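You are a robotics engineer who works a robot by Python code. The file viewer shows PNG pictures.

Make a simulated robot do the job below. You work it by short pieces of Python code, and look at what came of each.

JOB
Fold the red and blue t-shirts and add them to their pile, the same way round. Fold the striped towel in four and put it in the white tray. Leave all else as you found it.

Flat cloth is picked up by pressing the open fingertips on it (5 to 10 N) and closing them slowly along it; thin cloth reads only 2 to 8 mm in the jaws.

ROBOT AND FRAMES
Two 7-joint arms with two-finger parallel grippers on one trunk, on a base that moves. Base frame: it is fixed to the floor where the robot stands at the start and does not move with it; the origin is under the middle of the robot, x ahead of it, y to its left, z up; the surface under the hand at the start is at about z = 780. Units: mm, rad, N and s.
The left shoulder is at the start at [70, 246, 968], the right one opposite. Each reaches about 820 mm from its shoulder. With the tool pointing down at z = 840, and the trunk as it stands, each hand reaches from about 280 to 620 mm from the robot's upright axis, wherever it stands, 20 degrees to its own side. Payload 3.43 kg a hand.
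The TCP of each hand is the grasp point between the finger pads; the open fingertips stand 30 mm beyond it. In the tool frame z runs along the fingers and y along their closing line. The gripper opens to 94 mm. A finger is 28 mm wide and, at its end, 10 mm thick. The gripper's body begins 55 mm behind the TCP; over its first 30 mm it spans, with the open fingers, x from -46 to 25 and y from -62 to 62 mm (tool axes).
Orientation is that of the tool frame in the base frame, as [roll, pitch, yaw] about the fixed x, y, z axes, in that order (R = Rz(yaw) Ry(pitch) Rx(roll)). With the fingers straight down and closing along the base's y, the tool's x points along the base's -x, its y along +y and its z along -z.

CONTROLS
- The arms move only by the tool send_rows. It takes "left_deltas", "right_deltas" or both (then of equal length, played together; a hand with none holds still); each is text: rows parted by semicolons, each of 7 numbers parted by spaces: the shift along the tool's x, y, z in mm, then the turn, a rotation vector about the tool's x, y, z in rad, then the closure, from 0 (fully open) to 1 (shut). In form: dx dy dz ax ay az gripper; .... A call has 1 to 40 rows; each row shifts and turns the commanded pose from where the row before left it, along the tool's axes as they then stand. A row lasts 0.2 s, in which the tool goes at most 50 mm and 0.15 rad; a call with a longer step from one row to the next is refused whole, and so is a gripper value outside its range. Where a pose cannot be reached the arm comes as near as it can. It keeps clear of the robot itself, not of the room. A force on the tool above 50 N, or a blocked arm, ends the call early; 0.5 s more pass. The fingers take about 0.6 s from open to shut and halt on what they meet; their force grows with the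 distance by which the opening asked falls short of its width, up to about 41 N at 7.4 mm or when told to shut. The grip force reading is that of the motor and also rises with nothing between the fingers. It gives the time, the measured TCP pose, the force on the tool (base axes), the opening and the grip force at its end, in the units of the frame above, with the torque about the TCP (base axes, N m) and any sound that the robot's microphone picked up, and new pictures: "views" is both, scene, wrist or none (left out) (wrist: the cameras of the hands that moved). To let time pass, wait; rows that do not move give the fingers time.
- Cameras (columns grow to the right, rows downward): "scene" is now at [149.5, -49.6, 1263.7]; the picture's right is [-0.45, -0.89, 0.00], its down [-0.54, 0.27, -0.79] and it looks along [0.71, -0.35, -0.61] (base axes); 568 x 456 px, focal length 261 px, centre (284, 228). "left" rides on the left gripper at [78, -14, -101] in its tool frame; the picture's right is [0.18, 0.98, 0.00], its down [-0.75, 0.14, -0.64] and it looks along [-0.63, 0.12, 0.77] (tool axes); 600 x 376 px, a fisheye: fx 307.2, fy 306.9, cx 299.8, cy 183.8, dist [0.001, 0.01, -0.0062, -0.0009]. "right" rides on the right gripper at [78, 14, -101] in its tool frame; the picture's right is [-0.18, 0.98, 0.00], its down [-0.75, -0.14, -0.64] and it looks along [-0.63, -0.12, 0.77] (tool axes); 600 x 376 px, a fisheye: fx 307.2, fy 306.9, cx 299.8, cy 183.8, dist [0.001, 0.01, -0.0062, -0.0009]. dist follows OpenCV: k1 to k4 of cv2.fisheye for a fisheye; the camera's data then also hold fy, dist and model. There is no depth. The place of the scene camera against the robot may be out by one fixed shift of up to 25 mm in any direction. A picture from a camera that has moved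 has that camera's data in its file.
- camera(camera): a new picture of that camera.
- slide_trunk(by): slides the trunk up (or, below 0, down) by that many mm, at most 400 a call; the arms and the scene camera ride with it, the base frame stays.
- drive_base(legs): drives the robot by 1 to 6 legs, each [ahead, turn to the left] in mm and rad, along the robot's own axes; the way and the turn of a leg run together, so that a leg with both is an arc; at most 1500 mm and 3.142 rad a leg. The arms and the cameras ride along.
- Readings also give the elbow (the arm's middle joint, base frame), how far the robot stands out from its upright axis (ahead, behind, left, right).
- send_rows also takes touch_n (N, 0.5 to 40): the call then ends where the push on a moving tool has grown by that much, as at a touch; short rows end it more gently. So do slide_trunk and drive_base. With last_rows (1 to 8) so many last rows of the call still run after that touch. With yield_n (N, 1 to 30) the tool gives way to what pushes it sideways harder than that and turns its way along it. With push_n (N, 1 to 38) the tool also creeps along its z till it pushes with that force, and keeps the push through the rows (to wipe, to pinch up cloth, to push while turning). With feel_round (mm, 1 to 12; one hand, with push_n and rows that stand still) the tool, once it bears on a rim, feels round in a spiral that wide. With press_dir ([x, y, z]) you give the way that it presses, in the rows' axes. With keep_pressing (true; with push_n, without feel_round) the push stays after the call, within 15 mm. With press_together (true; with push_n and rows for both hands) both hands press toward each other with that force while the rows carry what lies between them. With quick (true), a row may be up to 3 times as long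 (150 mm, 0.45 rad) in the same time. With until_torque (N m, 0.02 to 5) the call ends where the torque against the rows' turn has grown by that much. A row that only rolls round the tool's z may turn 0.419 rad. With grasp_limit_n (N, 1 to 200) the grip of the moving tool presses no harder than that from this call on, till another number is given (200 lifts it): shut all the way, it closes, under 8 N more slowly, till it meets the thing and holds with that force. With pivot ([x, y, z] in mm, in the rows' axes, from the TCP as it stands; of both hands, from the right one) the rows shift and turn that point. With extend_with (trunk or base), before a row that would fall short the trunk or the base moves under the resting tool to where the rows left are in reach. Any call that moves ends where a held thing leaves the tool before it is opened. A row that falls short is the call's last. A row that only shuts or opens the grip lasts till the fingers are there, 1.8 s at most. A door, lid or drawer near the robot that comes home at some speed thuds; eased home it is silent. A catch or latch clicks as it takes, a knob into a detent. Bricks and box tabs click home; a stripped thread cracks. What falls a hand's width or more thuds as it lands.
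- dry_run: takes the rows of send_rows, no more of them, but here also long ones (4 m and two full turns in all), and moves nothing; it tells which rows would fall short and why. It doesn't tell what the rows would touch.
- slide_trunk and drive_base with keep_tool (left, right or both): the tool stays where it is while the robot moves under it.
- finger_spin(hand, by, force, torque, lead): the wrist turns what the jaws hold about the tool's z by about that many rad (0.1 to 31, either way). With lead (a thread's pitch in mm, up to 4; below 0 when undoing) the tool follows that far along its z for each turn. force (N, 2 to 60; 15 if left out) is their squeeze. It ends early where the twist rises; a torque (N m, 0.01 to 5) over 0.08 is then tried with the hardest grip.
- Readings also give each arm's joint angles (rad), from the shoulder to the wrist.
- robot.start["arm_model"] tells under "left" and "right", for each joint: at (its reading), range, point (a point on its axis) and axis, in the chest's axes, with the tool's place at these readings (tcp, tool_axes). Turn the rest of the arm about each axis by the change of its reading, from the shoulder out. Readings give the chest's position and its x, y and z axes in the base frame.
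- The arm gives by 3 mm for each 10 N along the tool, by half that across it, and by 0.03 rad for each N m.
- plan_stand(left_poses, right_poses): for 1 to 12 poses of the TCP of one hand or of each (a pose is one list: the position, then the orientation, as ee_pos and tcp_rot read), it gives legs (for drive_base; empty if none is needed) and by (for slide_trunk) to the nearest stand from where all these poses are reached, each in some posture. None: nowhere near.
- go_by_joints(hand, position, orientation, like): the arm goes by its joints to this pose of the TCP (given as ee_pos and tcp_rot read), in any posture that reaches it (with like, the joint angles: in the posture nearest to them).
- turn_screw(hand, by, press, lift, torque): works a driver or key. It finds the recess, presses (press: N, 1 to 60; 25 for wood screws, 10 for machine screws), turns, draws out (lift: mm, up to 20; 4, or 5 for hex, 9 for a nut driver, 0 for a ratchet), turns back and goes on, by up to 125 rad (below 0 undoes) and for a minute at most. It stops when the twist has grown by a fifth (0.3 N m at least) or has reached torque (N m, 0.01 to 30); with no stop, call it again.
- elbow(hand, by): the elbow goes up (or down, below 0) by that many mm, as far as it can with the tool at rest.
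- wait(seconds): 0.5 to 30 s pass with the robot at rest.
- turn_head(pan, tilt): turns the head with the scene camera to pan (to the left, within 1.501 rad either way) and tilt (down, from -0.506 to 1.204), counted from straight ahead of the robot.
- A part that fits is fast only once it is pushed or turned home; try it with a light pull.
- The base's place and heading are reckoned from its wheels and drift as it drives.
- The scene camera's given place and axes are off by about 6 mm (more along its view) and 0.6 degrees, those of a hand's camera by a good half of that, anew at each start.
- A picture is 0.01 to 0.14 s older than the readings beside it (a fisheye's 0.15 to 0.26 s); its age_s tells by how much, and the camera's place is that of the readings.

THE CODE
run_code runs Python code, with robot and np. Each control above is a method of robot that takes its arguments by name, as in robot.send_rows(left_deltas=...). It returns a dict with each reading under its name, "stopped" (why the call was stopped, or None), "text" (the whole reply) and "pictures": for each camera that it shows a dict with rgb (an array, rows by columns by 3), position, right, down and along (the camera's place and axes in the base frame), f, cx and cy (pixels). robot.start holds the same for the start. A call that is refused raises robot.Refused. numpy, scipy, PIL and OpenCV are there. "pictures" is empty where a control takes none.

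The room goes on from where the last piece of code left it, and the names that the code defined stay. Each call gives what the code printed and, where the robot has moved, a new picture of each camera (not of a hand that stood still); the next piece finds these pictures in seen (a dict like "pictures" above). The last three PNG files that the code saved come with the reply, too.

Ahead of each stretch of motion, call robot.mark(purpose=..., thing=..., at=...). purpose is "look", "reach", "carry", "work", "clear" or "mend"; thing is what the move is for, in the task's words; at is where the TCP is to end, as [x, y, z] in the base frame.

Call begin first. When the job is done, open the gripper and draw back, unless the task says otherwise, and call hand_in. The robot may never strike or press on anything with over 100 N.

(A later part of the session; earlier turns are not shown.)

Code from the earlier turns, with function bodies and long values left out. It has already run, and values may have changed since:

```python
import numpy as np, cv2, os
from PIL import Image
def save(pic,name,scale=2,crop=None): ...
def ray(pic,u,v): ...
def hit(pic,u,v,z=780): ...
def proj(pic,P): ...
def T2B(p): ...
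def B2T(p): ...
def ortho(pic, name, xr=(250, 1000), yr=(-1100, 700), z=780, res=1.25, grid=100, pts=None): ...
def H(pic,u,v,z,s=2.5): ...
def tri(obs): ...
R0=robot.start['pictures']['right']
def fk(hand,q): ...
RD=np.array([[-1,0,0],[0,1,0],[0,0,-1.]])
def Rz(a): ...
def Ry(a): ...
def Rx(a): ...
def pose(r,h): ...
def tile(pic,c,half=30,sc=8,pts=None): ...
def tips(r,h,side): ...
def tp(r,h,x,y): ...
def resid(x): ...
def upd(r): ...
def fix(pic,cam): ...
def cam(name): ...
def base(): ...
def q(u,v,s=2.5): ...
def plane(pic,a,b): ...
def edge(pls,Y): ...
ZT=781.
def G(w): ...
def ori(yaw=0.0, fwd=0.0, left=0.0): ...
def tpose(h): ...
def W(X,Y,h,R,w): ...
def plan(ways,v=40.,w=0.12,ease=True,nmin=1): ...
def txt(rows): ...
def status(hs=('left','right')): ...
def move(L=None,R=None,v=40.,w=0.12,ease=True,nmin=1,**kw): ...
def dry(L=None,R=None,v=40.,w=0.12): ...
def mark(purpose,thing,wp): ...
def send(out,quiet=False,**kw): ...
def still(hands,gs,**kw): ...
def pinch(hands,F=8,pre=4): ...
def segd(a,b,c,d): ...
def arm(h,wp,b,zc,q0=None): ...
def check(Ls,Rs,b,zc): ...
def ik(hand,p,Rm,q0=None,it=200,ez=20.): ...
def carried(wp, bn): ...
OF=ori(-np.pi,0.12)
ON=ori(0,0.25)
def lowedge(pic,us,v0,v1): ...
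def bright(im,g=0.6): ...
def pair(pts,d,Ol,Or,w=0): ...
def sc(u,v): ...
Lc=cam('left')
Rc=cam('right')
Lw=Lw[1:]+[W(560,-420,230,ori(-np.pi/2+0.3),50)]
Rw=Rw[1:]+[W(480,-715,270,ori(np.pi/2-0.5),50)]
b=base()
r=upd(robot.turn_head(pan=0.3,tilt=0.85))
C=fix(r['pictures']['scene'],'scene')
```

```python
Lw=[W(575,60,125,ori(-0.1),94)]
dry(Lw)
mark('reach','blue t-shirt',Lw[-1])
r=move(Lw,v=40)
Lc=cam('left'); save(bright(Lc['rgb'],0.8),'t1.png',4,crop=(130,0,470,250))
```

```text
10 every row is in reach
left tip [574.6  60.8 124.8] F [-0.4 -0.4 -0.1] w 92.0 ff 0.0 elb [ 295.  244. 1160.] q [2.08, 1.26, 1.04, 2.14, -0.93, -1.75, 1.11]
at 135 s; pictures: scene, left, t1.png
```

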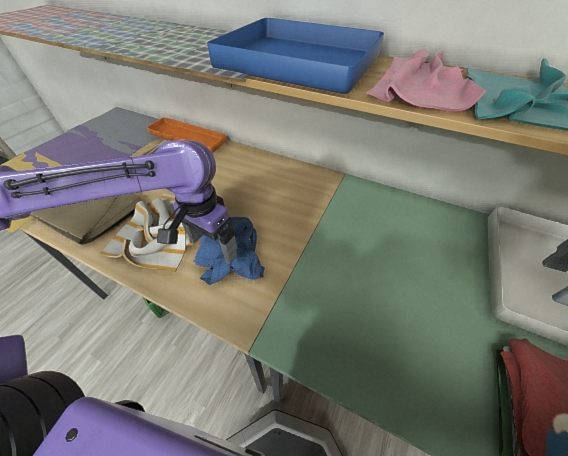

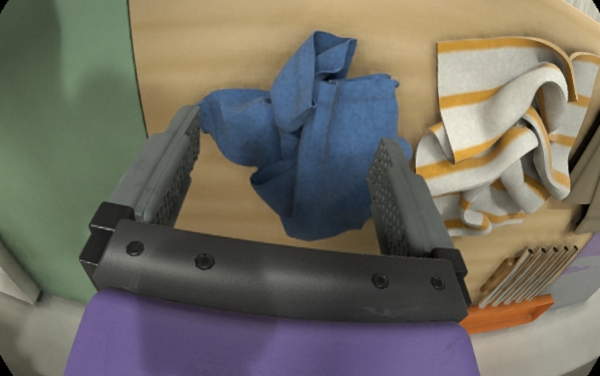

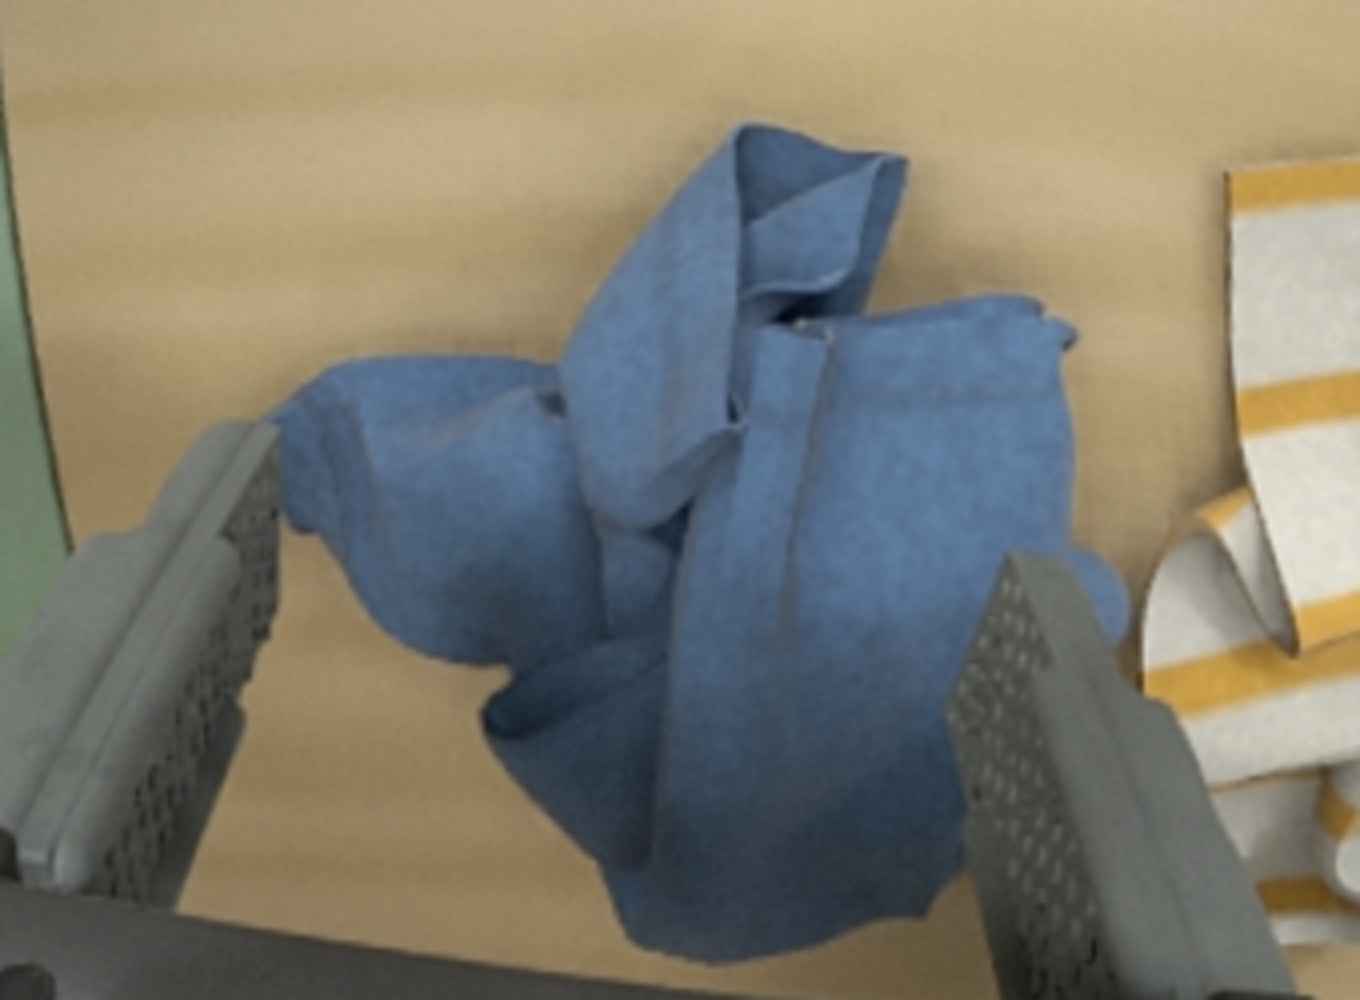

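```python
def avg(name,n=8):
    ps=[cam(name) for _ in range(n)]; p=dict(ps[0]); p['f32']=np.mean([x['rgb'].astype(np.float32) for x in ps],0); p['rgb']=p['f32'].round().astype(np.uint8); return p
def enh(p,name,crop,sc=5,rot=False,k=1.5,sig=6):
    im=p.get('f32',p['rgb'].astype(np.float32))[crop[1]:crop[3],crop[0]:crop[2]]
    im=cv2.resize(im,None,fx=sc,fy=sc,interpolation=cv2.INTER_CUBIC); g=np.log(np.clip(im.mean(2),0,None)+8)
    d=np.clip(g-cv2.GaussianBlur(g,(0,0),sig*sc),-0.35,0.35)
    out=255*np.clip(im/255.,0,1)**0.8*np.exp(k*d)[...,None]; out=np.clip(out,0,255).astype(np.uint8)
    for u in range(crop[0]//20*20+20,crop[2],20): cv2.putText(out,str(u),(int((u-crop[0]+.5)*sc)-12,22),0,0.45,(255,0,0),1); cv2.line(out,(int((u-crop[0]+.5)*sc),0),(int((u-crop[0]+.5)*sc),8),(255,0,0),1)
    for v in range(crop[1]//20*20+20,crop[3],20): cv2.putText(out,str(v),(10,int((v-crop[1]+.5)*sc)+4),0,0.45,(255,0,0),1); cv2.line(out,(0,int((v-crop[1]+.5)*sc)),(8,int((v-crop[1]+.5)*sc)),(255,0,0),1)
    Image.fromarray(out).save(name)
Lc=avg('left',12); enh(Lc,'t1.png',(185,20,425,250),5)
Cs=avg('scene',12); enh(Cs,'t2.png',(185,205,275,295),11)
enh(R0,'t3.png',(205,135,385,255),6)
```

```text
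at 135 s; pictures: t1.png, t2.png, t3.png
```

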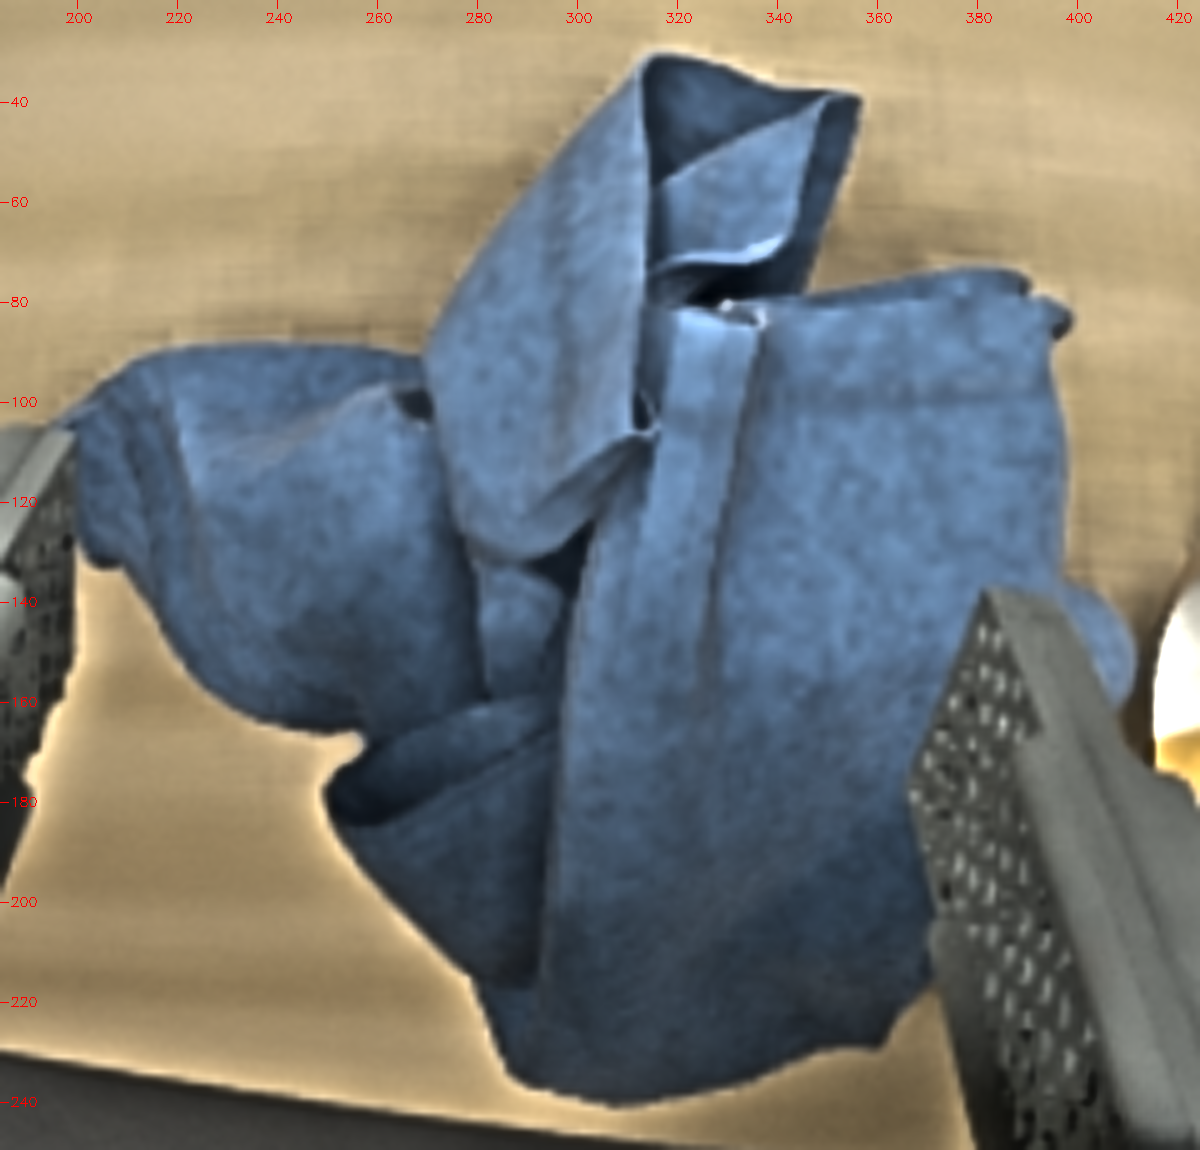

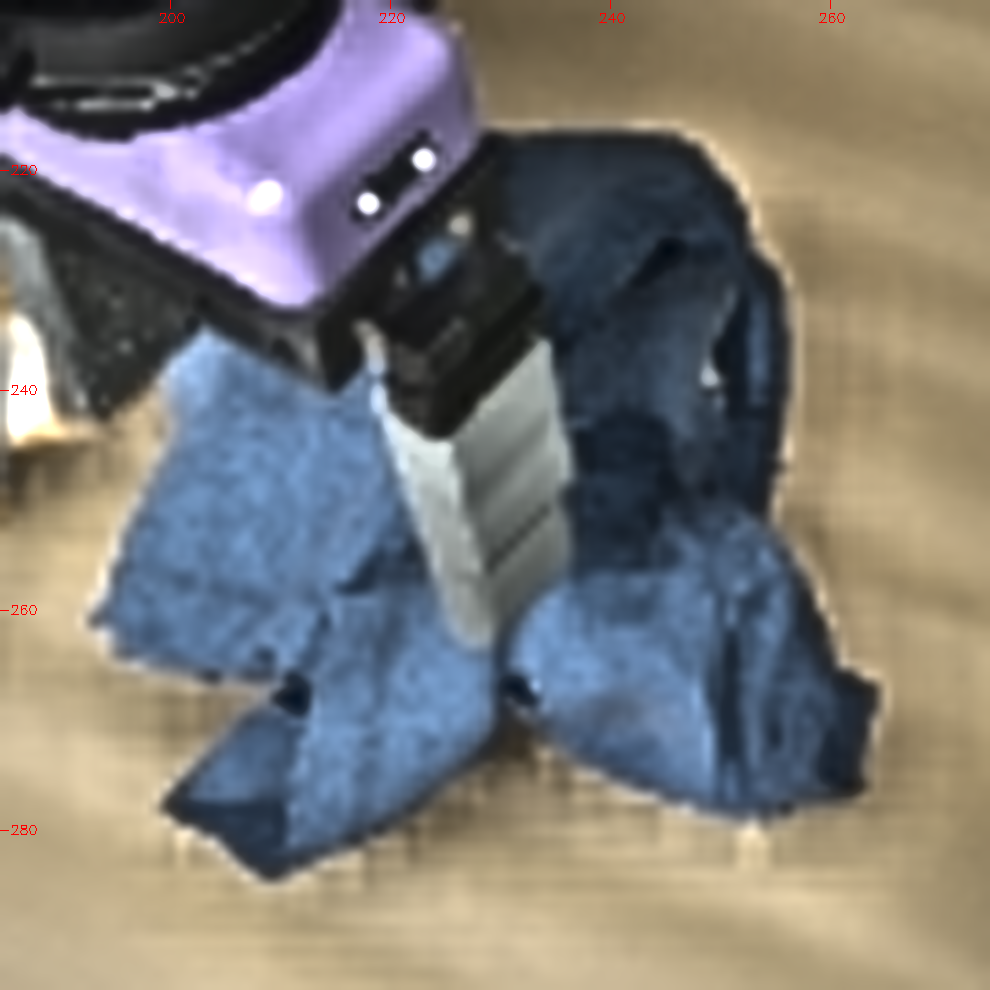

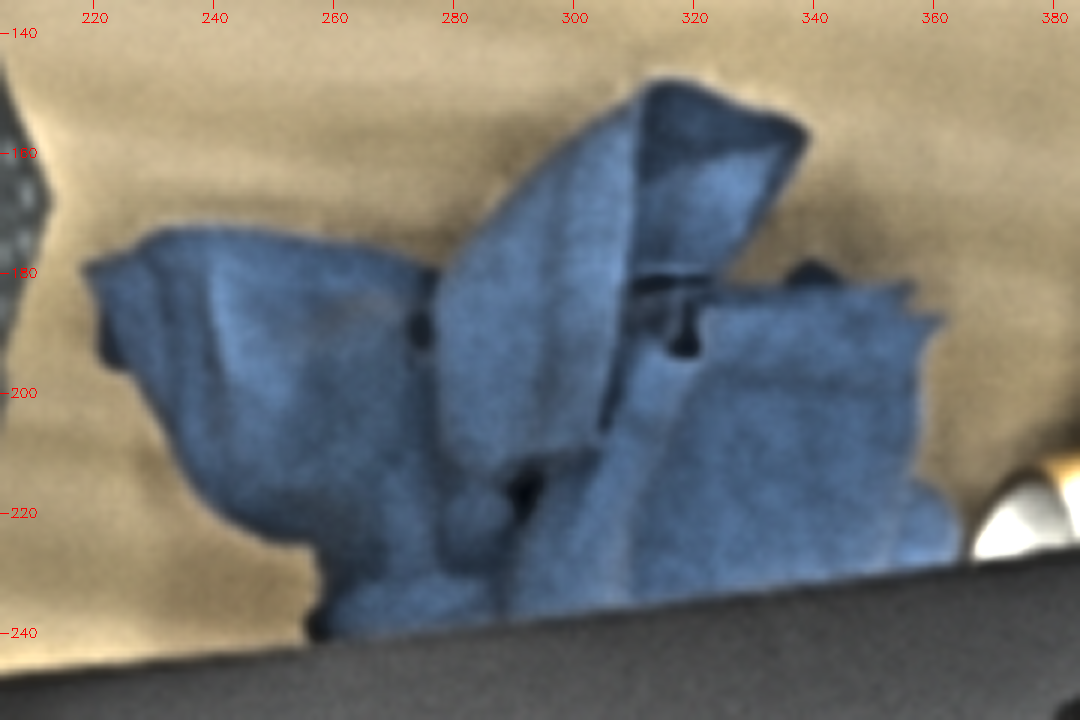

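```python
print('tip1',tri([(Cs,262.5,277),(Lc,196,103)]),'tip2',tri([(Cs,263.5,267),(Lc,203,131)]))
print('sleeve',tri([(Cs,209,284.5),(Lc,316,31)]),tri([(Cs,199.3,277.7),(Lc,357,39)]),'hem',tri([(Cs,193,261.5),(Lc,398,83)]),'hole',tri([(Cs,231.5,267.3),(Lc,268,101)]))
Lw=[W(612,-12,70,ori(0.15),70)]
r=move(Lw,v=30)
Lc=avg('left',10); enh(Lc,'t1.png',(210,10,470,240),5)
Cs=avg('scene',10); enh(Cs,'t2.png',(185,205,275,295),11)
```

```text
tip1 (array([618.6, -30.2, 778.6]), [1.8820052530093514, 1.8820052530091342]) tip2 (array([641.4, -21.6, 790.2]), [0.6672546207779904, 0.6672546207780428])
sleeve (array([539.3,  76.3, 786.3]), [1.0885054091967767, 1.0885054091966102]) (array([542.8, 110.1, 786.7]), [0.11720608874035417, 0.11720608874034658]) hem (array([572.7, 151.1, 794.5]), [1.4743231481620036, 1.4743231481618368]) hole (array([594.5,  42.1, 812.6]), [0.9119372178364058, 0.9119372178363929])
left tip [612.3 -12.8  69.7] F [-0.3  0.2  0. ] w 69.0 ff 0.0 elb [ 381.  209. 1169.] q [1.91, 0.95, 1.04, 2.03, -1.06, -1.5, 1.44]
at 137 s; pictures: scene, left, t1.png, t2.png
```

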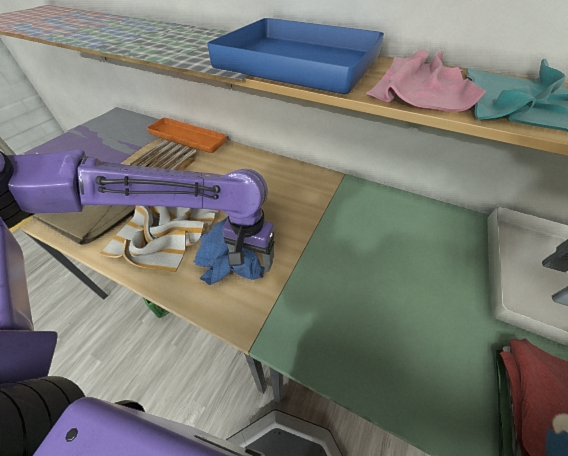

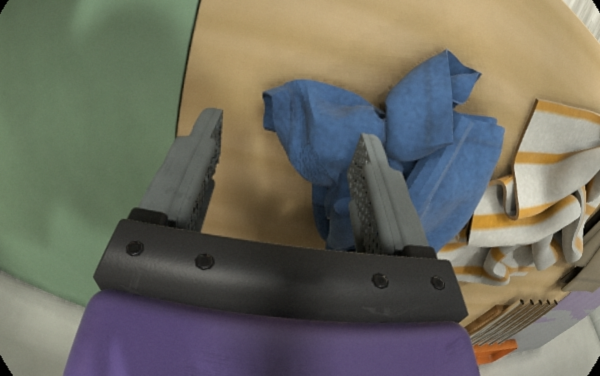

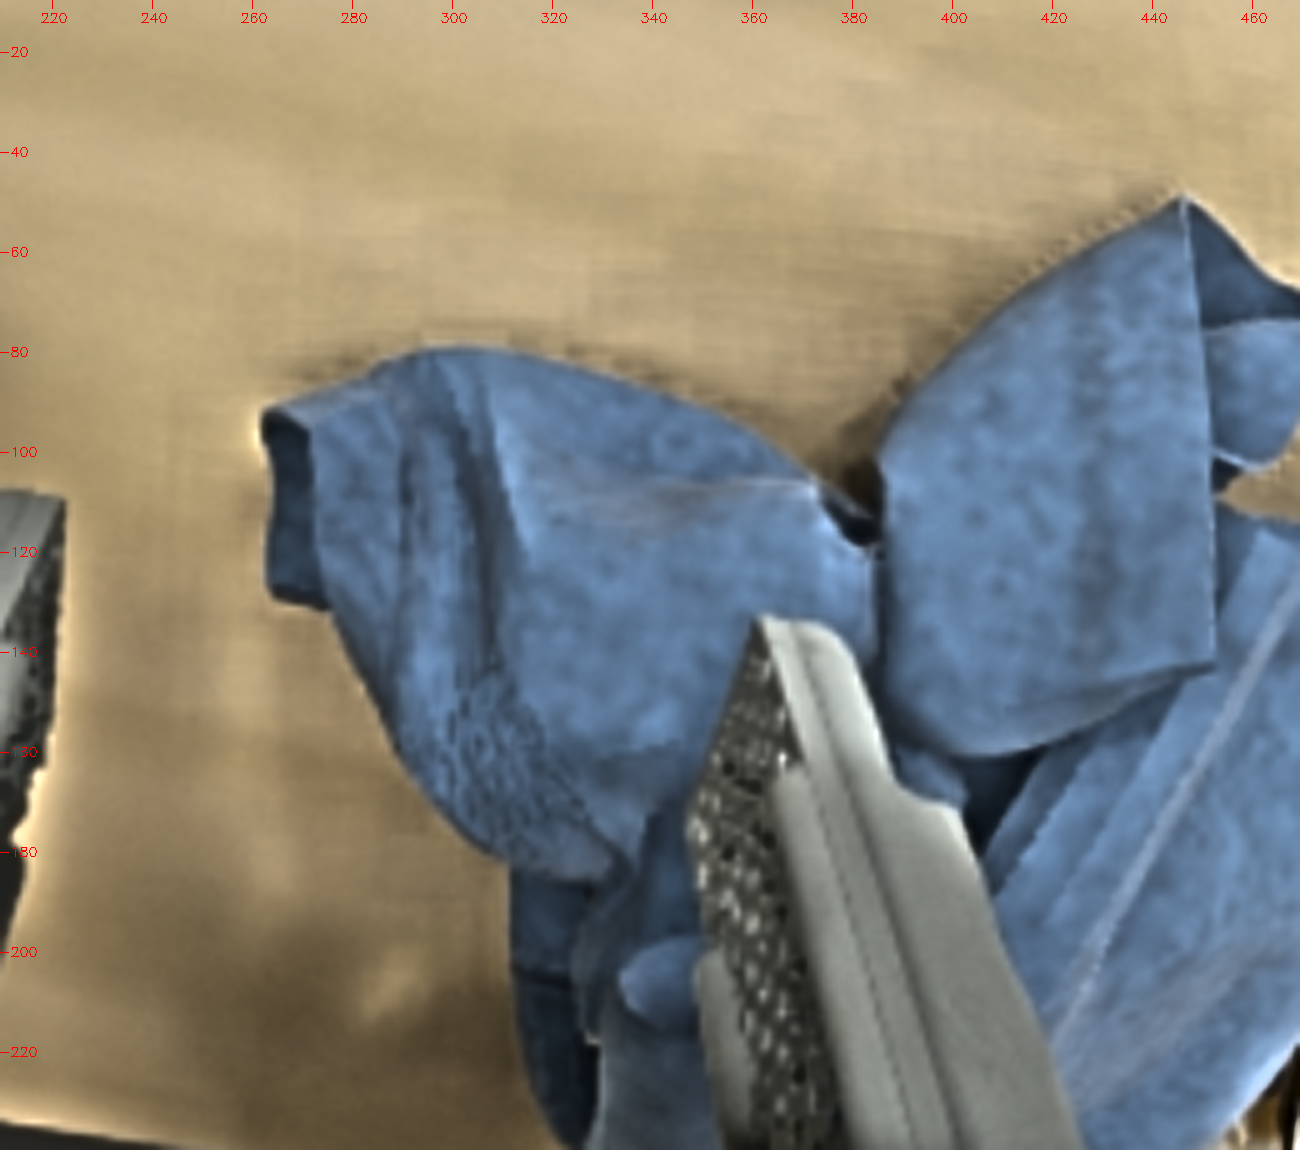

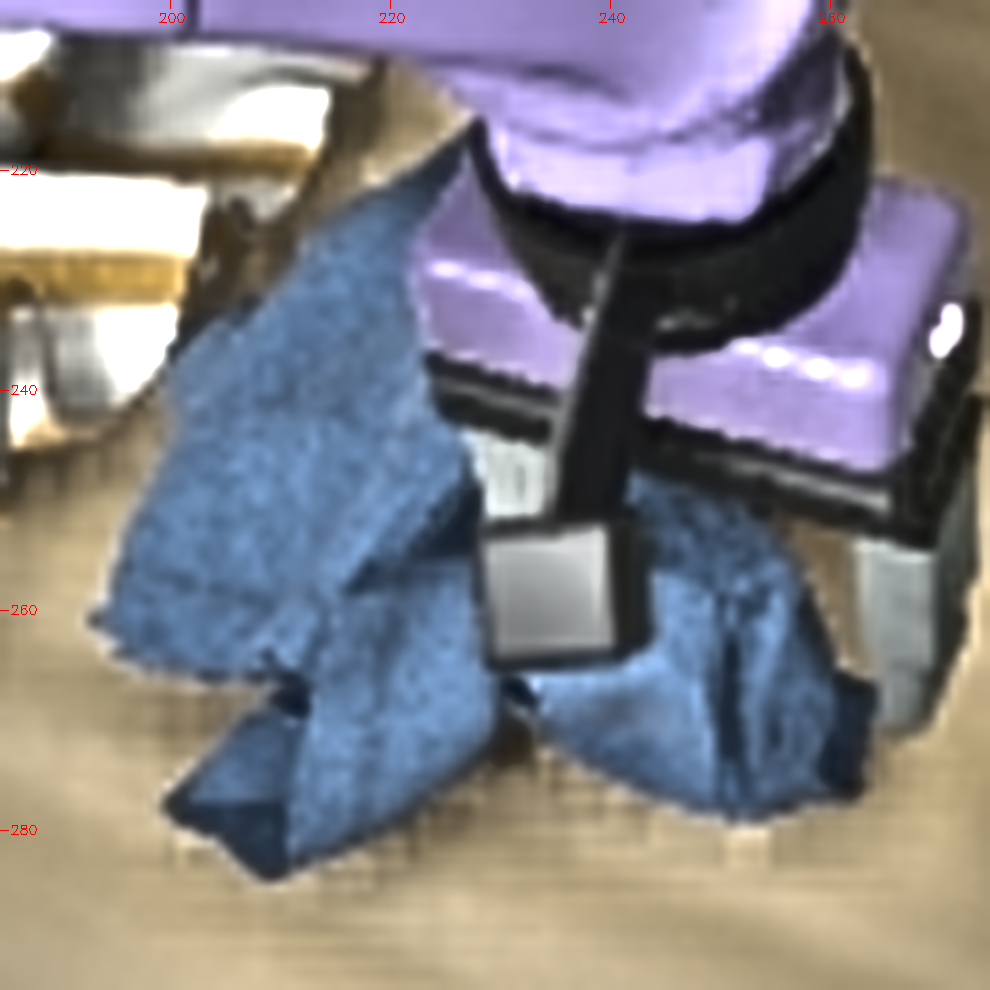

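```python
print('neck',tri([(Cs,262.5,277),(Lc,262.5,92)]),'hole',tri([(Cs,231.5,267.3),(Lc,381,115)]))
for h in (5,15,25):
    print(h,[B2T(hit(Lc,u,v,ZT+h))[:2].round(0).tolist() for u,v in((285,83),(300,79),(325,84),(350,93),(372,106))],[B2T(hit(Cs,u,v,ZT+h))[:2].round(0).tolist() for u,v in((256,278),(250,279),(243,276),(236,271))])
ortho(Lc,'o1.png',xr=(500,750),yr=(-80,170),res=.3,z=ZT+12,grid=25);
```

```text
neck (array([616.7, -33. , 788.4]), [0.43929989057224145, 0.43929989057229807]) hole (array([605.1,  52.9, 788.6]), [0.9061519706995429, 0.9061519706994986])
5 [[607.0, -20.0], [601.0, -12.0], [599.0, 6.0], [599.0, 24.0], [602.0, 44.0]] [[607.0, -19.0], [598.0, -7.0], [597.0, 14.0], [602.0, 38.0]]
15 [[603.0, -21.0], [597.0, -13.0], [595.0, 4.0], [595.0, 21.0], [599.0, 40.0]] [[603.0, -22.0], [594.0, -10.0], [593.0, 10.0], [597.0, 34.0]]
25 [[599.0, -22.0], [594.0, -14.0], [592.0, 1.0], [592.0, 18.0], [595.0, 36.0]] [[598.0, -26.0], [589.0, -14.0], [589.0, 6.0], [593.0, 29.0]]
at 137 s; pictures: o1.png
```

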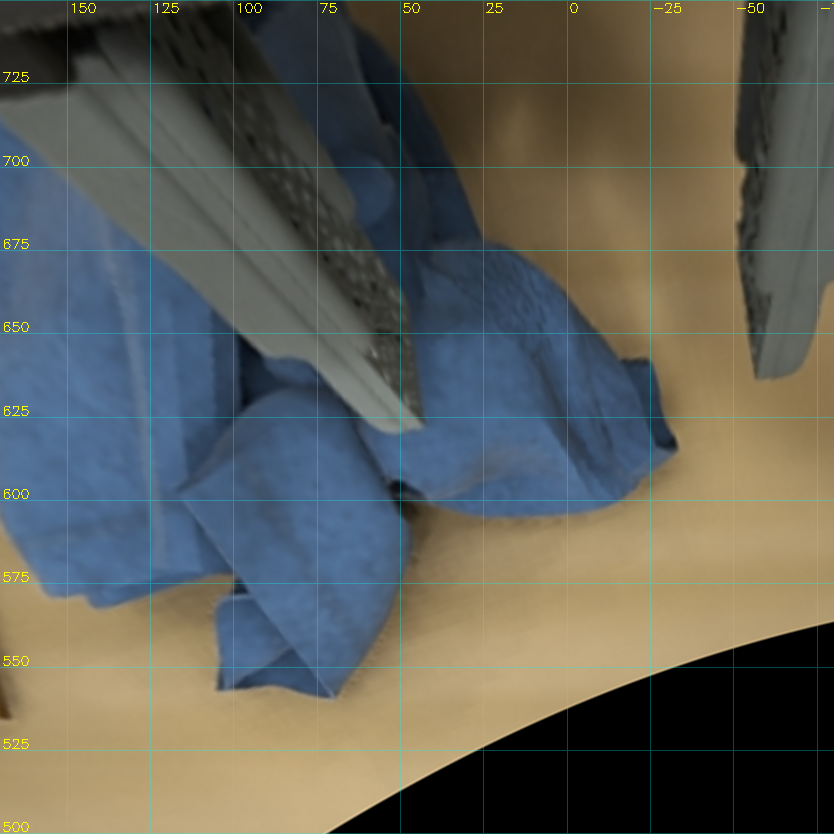

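```python
O=ori(-np.pi/2)
Lw=[W(606,14,55,ori(-1.2),28),W(604,21,30,O,26),W(604,21,9,O,26)]
mark('reach','blue t-shirt',Lw[-1])
move(Lw,v=20,w=0.14)
r=pinch(['left'],pre=5)
```

```text
left tip [603.6  21.4   9.9] F [-0.2 -0.4  2.6] w 25.8 ff 0.1 elb [ 360.  225. 1120.] q [1.66, 1.06, 1.16, 2.0, -1.24, -1.48, -0.35]
left tip [604.   21.2   6.5] F [ 0.6 -0.1  7.4] w 3.0 ff 41.3 elb [ 361.  224. 1119.] q [1.66, 1.05, 1.15, 2.0, -1.25, -1.47, -0.35]
at 144 s; pictures: scene, left
```

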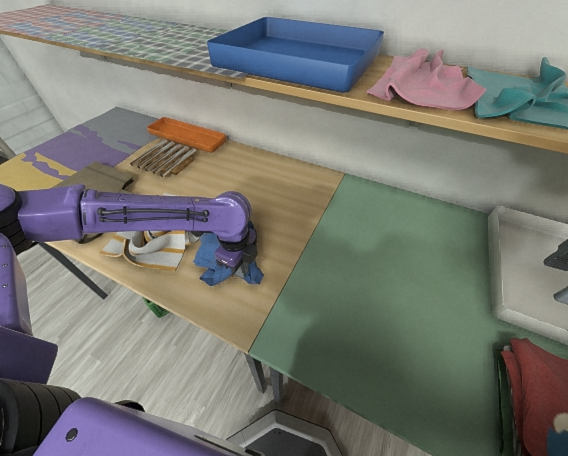

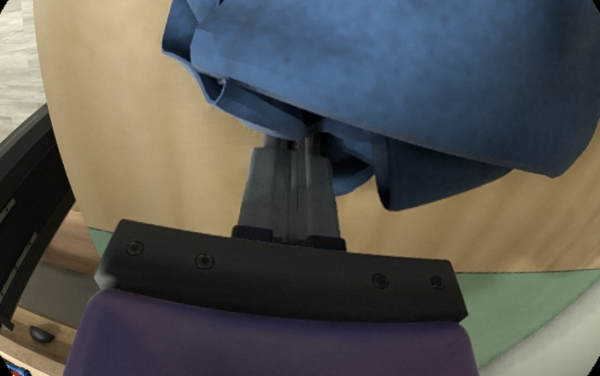

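```python
Lw=[W(604,-5,110,O,0),W(600,-70,300,ori(-np.pi/2,0.25),0),W(610,-130,525,ori(-np.pi/2,0.6),0)]
dry(Lw,v=38)
mark('work','blue t-shirt',Lw[-1])
r=move(Lw,v=38)
upd(robot.turn_head(pan=0.1,tilt=0.8))
Cs=avg('scene',6); enh(Cs,'t2.png',(130,0,430,340),3.5,k=1.0)
```

```text
17 every row is in reach
left tip [ 611.6 -128.4  521.9] F [ 0.4 -1.  -0.1] w 3.0 ff 41.2 elb [ 341.  130. 1329.] q [2.59, 0.64, 1.55, 1.7, -0.46, -2.07, 0.1]
at 149 s; pictures: scene, left, t2.png
```

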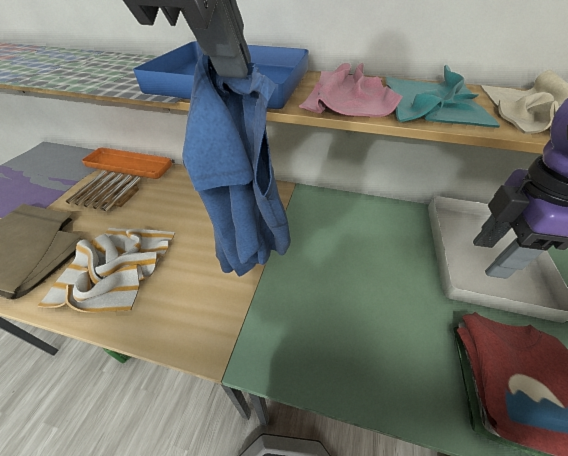

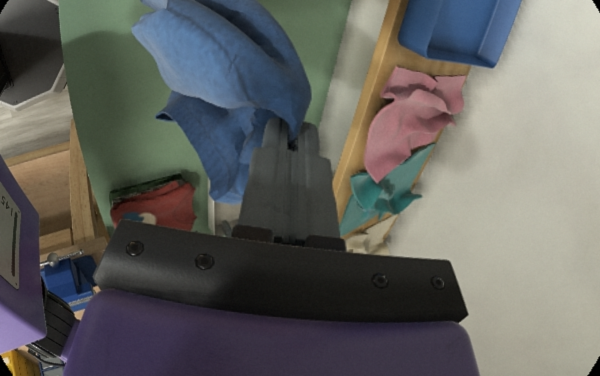

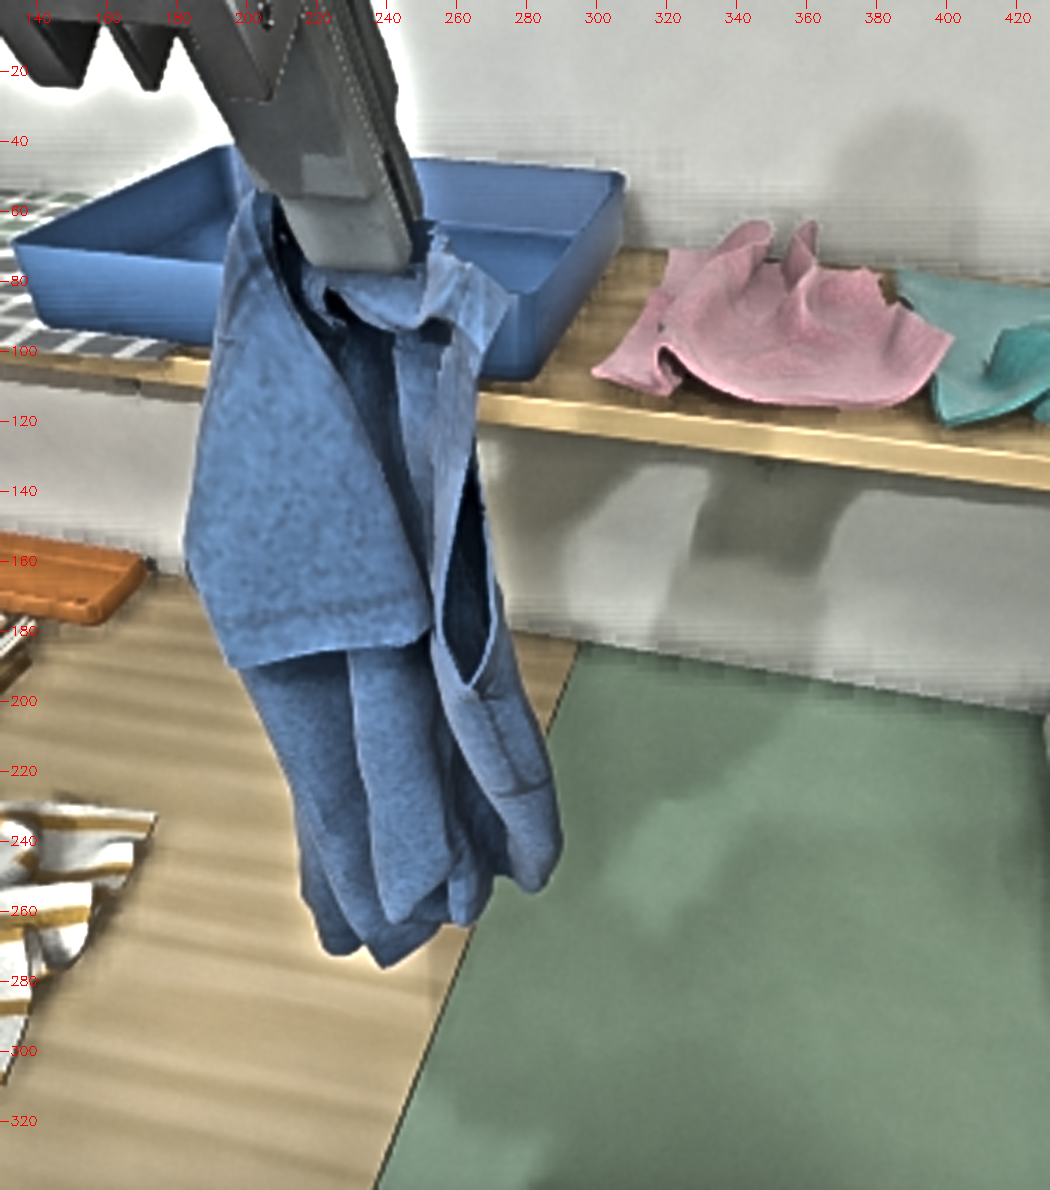

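```python
Lc=avg('left',8); enh(Lc,'t1.png',(120,0,330,220),5,k=1.2)
enh(Cs,'t2.png',(220,60,320,280),6,k=1.2)
print('neck2',tri([(Cs,264,196),(Lc,157,93)]))
print('sleeve1',tri([(Cs,196,190),(Lc,141,3)]),tri([(Cs,252,179),(Lc,132,30)]))
print('neck1',tri([(Cs,277,84),(Lc,225,200)]))
```

```text
neck2 (array([ 575.4, -157.2, 1169.8]), [6.705039909892039, 6.7050399098920614])
sleeve1 (array([ 560.2,  -77.9, 1176.9]), [3.3703443450492063, 3.3703443450492103]) (array([ 568.1, -120.4, 1183.8]), [31.327836402644778, 31.32783640264473])
neck1 (array([ 586.6, -174. , 1292.6]), [6.102423854733411, 6.102423854733695])
at 152 s; pictures: t1.png, t2.png
```

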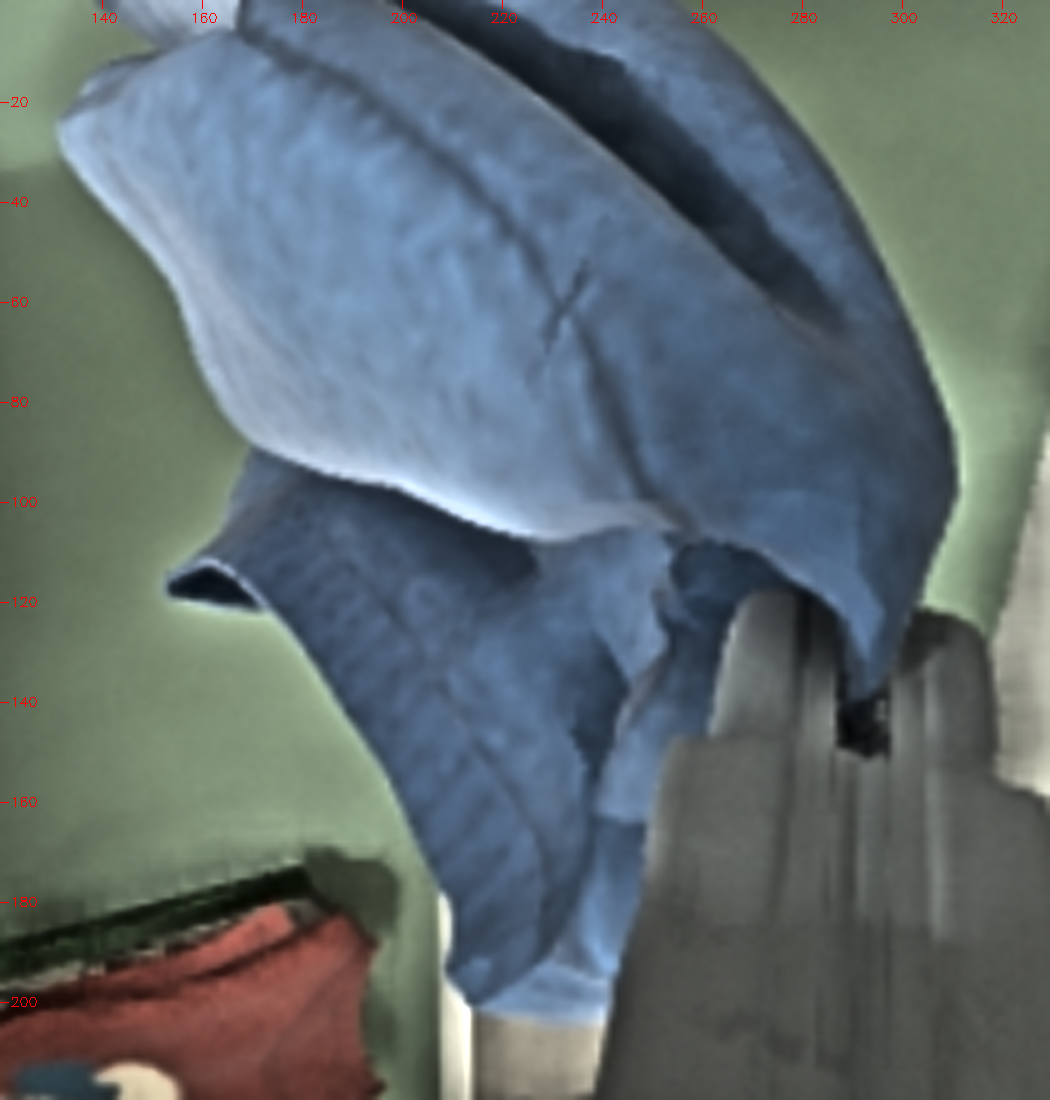

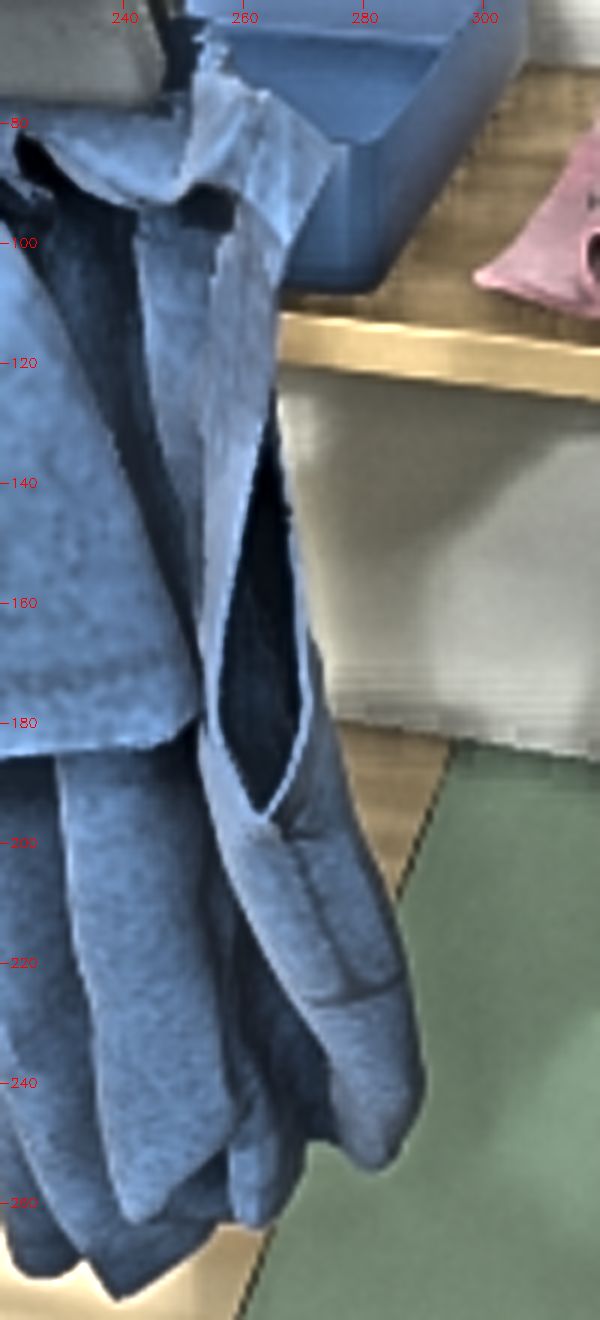

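```python
n2,e=tri([(Cs,263.5,195),(Lc,153,117)]); print('neck2',n2,e,'neck1',tri([(Cs,276,84),(Lc,208,194)]),'cam',B2T(Cs['position']))
def along(pic,u,v,p0,L):
    o=B2T(np.array(pic['position']));d=B2T(ray(pic,u,v)); bq=d@(o-p0); c=(o-p0)@(o-p0)-L*L; return o+d*(-bq+np.sqrt(bq*bq-c))
sh=along(Cs,277.5,226,n2,95); print('shoulder point',sh)
def oriz(head,tilt,roll=0.):  # fingers toward heading 'head', tilted up from straight down by 'tilt'
    return Rz(head)@Ry(-tilt)@Rz(roll)@RD
for X,Y,hd,tl in ((690,-170,0.45,1.4),(690,-200,0.45,1.4),(660,-170,0.6,1.3),(690,-250,0.4,1.4)):
    print(X,Y); check([W(X+30,Y+30,520,ori(-np.pi/2,0.6),0)],[W(X,Y,350,oriz(hd,tl),60)],base(),1118)
```

```text
neck2 [ 564.5 -165.6 1185.7] [1.3211521358555356, 1.3211521358555847] neck1 (array([ 579.1, -172.1, 1291.5]), [10.392691821643263, 10.392691821643451]) cam [ 344.7 -248.6 1377.6]
shoulder point [ 602.9 -171.4 1099. ]
690 -170
err 0 0 gap 141 (3, 3) vise 112 j4 1.37 2.26 j7 0.49 2.07 elb [ 488.   56. 1231.] [ 596. -583. 1138.]
690 -200
err 0 0 gap 141 (3, 3) vise 104 j4 1.33 2.35 j7 0.53 2.05 elb [ 493.   34. 1236.] [ 587. -616. 1138.]
660 -170
err 0 0 gap 133 (3, 3) vise 107 j4 1.48 2.34 j7 0.59 1.91 elb [ 476.   75. 1240.] [ 591. -604. 1138.]
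690 -250
err 0 0 gap 141 (3, 3) vise 93 j4 1.24 2.47 j7 0.56 2.06 elb [ 498.   -7. 1241.] [ 568. -660. 1138.]
at 152 s; pictures: none, as the robot has not moved
```

```python
OG=oriz(0.55,1.45); a=OG[:,2]
Lw=[W(665,-85,522,ori(-np.pi/2,0.6),0),W(718,-30,522,ori(-np.pi/2,0.6),0)]
tg=np.array([693,-71,354.]); pg=tg-55*a
Rw=[W(655,-310,310,oriz(0.75,0.75,0.25),52),W(*pg,OG,52)]
dry(Lw,Rw,v=30); check(Lw,Rw,base(),1118)
```

```text
18 every row is in reach
err 0 0 gap 235 (3, 3) vise 72 j4 1.6 2.38 j7 0.56 1.03 elb [ 449.  123. 1237.] [ 519. -727. 1138.]
err 0 0 gap 149 (0, 3) vise 120 j4 1.43 2.16 j7 0.31 2.1 elb [ 461.  121. 1215.] [ 602. -517. 1138.]
at 152 s; pictures: scene
```

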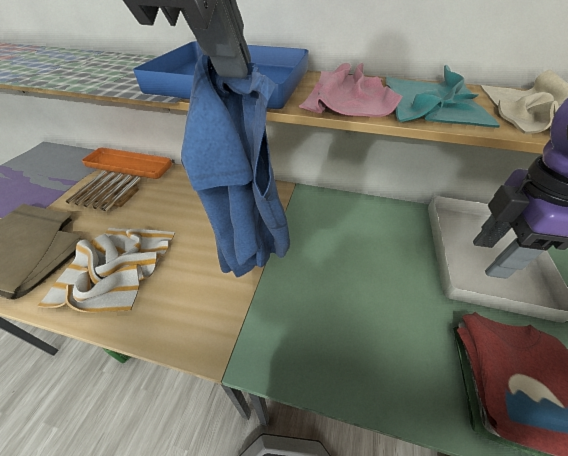

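```python
mark('reach','blue t-shirt',Rw[-1])
r=move(Lw,Rw,v=30)
upd(robot.wait(seconds=0.8))
Cs=avg('scene',6); Rc=avg('right',6); Lc=avg('left',4)
enh(Cs,'t2.png',(130,40,330,290),4.5,k=1.0); enh(Rc,'t1.png',(170,0,440,250),4,k=1.0)
```

```text
left tip [718.2 -30.4 522. ] F [ 0.2 -1.3 -0.4] w 3.0 ff 40.9 elb [ 377.  144. 1294.] q [2.38, 0.67, 1.56, 1.42, -0.68, -2.02, -0.26]
right tip [646.7 -99.7 361.2] F [ 2.3 -0.7 -0.4] w 51.5 ff 0.0 elb [ 554. -517. 1279.] q [2.19, 0.21, 1.35, 2.17, -2.11, -1.64, 2.42]
at 157 s; pictures: scene, right, left, t2.png, t1.png
```

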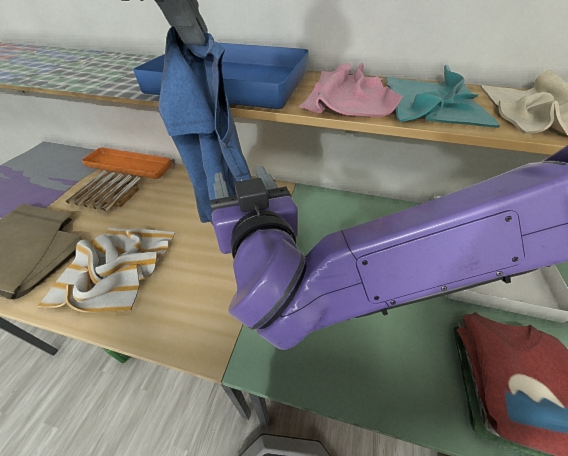

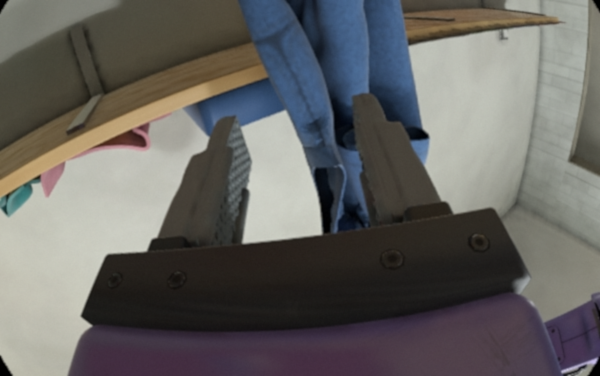

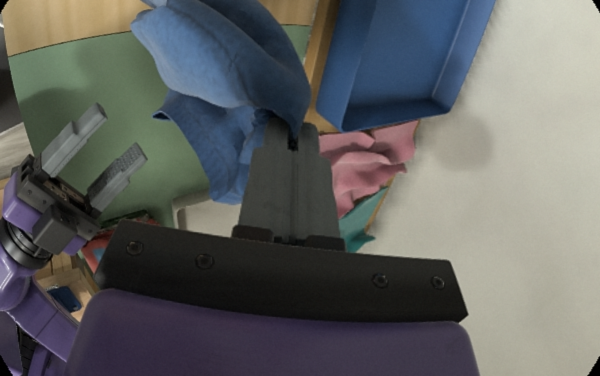

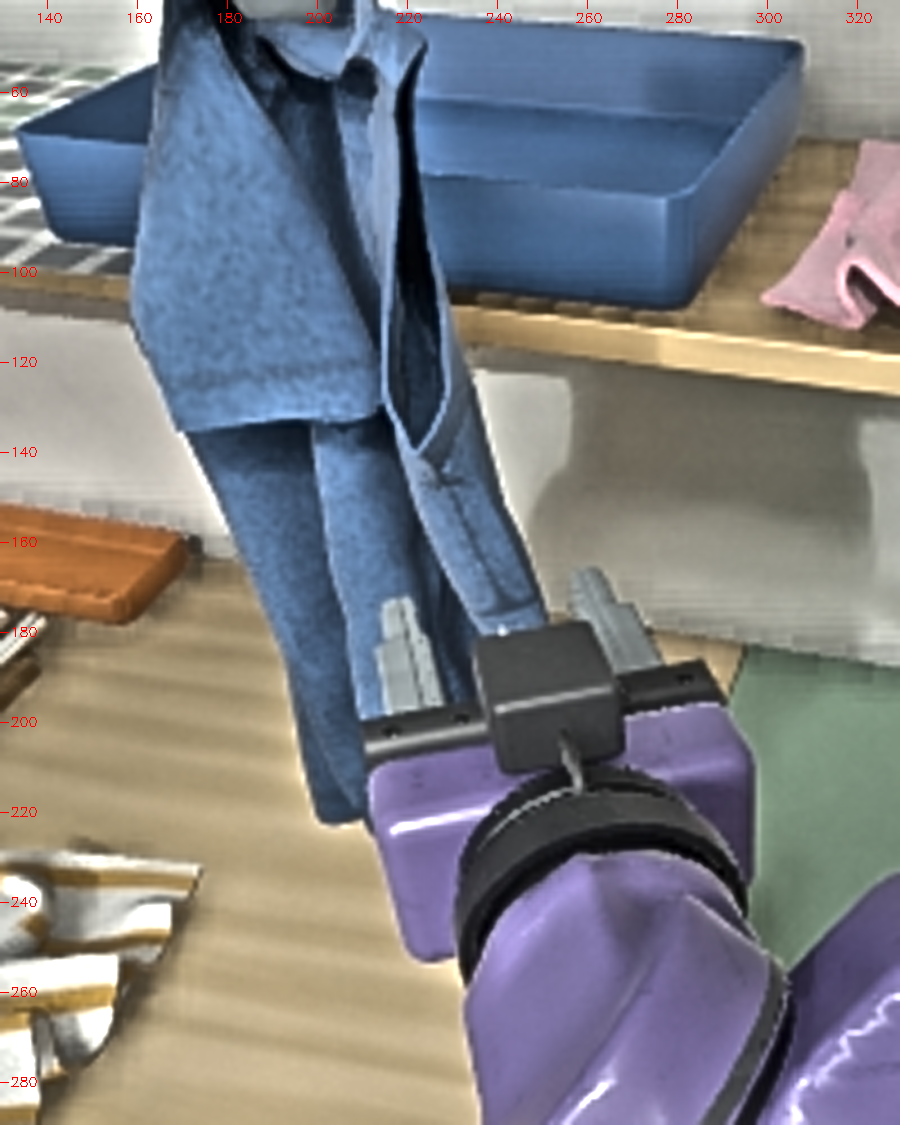

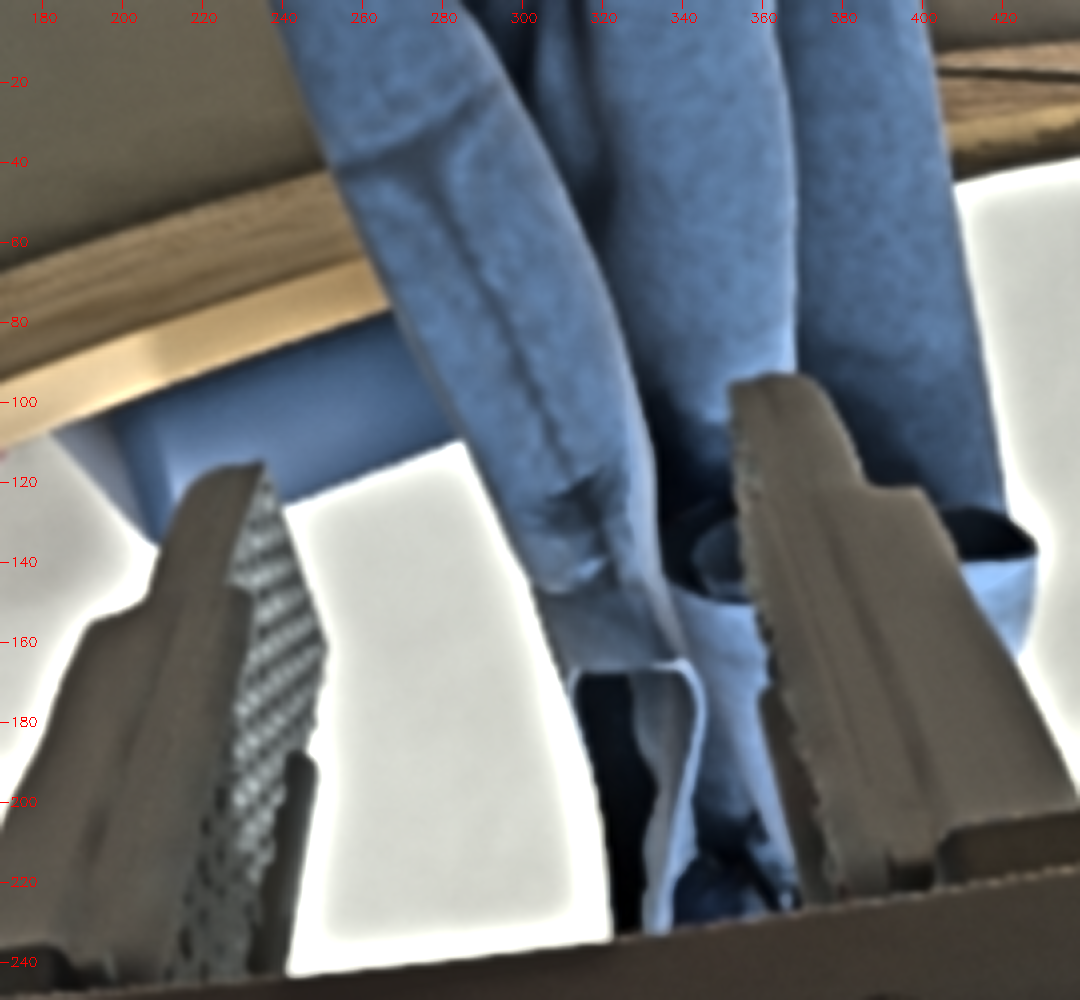

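```python
A,e1=tri([(Cs,242.3,176.8),(Rc,279,33)]); B,e2=tri([(Cs,228,146),(Rc,315,123)]); N,e3=tri([(Cs,222.5,140.3),(Rc,326,166),(Lc,153,116)])
print(A,e1,B,e2,N,e3,np.linalg.norm(A-N))
p,R=tpose('right'); print([ (R.T@(x-p)).round(1).tolist() for x in (A,B,N)])
```

```text
[ 700.2  -74.8 1101.4] [2.9395991332251974, 2.9395991332251312] [ 692.1  -63.2 1164.4] [0.6979602995666323, 0.6979602995666437] [ 672.1  -68.1 1185.5] [0.9214542152457489, 2.9130459843367373, 2.0955117409338935] 88.85568318269185
[[33.6, -7.1, 62.9], [-28.8, 6.9, 54.5], [-47.4, 13.3, 32.5]]
at 157 s; pictures: none, as the robot has not moved
```

```python
t=p+R@[9,-1,82]; Rw=[(t,R,G(50))]
mark('reach','blue t-shirt',Rw[-1])
move(R=Rw,v=22,quiet=True)
r=still(['right'],[G(36),G(22),G(10),1,1])
```

```text
right tip [715.1 -58.2 342.5] F [ 2.4 -1.2 -0.3] w 5.1 ff 38.2 elb [ 565. -490. 1258.] q [2.11, 0.12, 1.26, 1.9, -2.29, -1.42, 2.32]
at 162 s; pictures: scene, right
```

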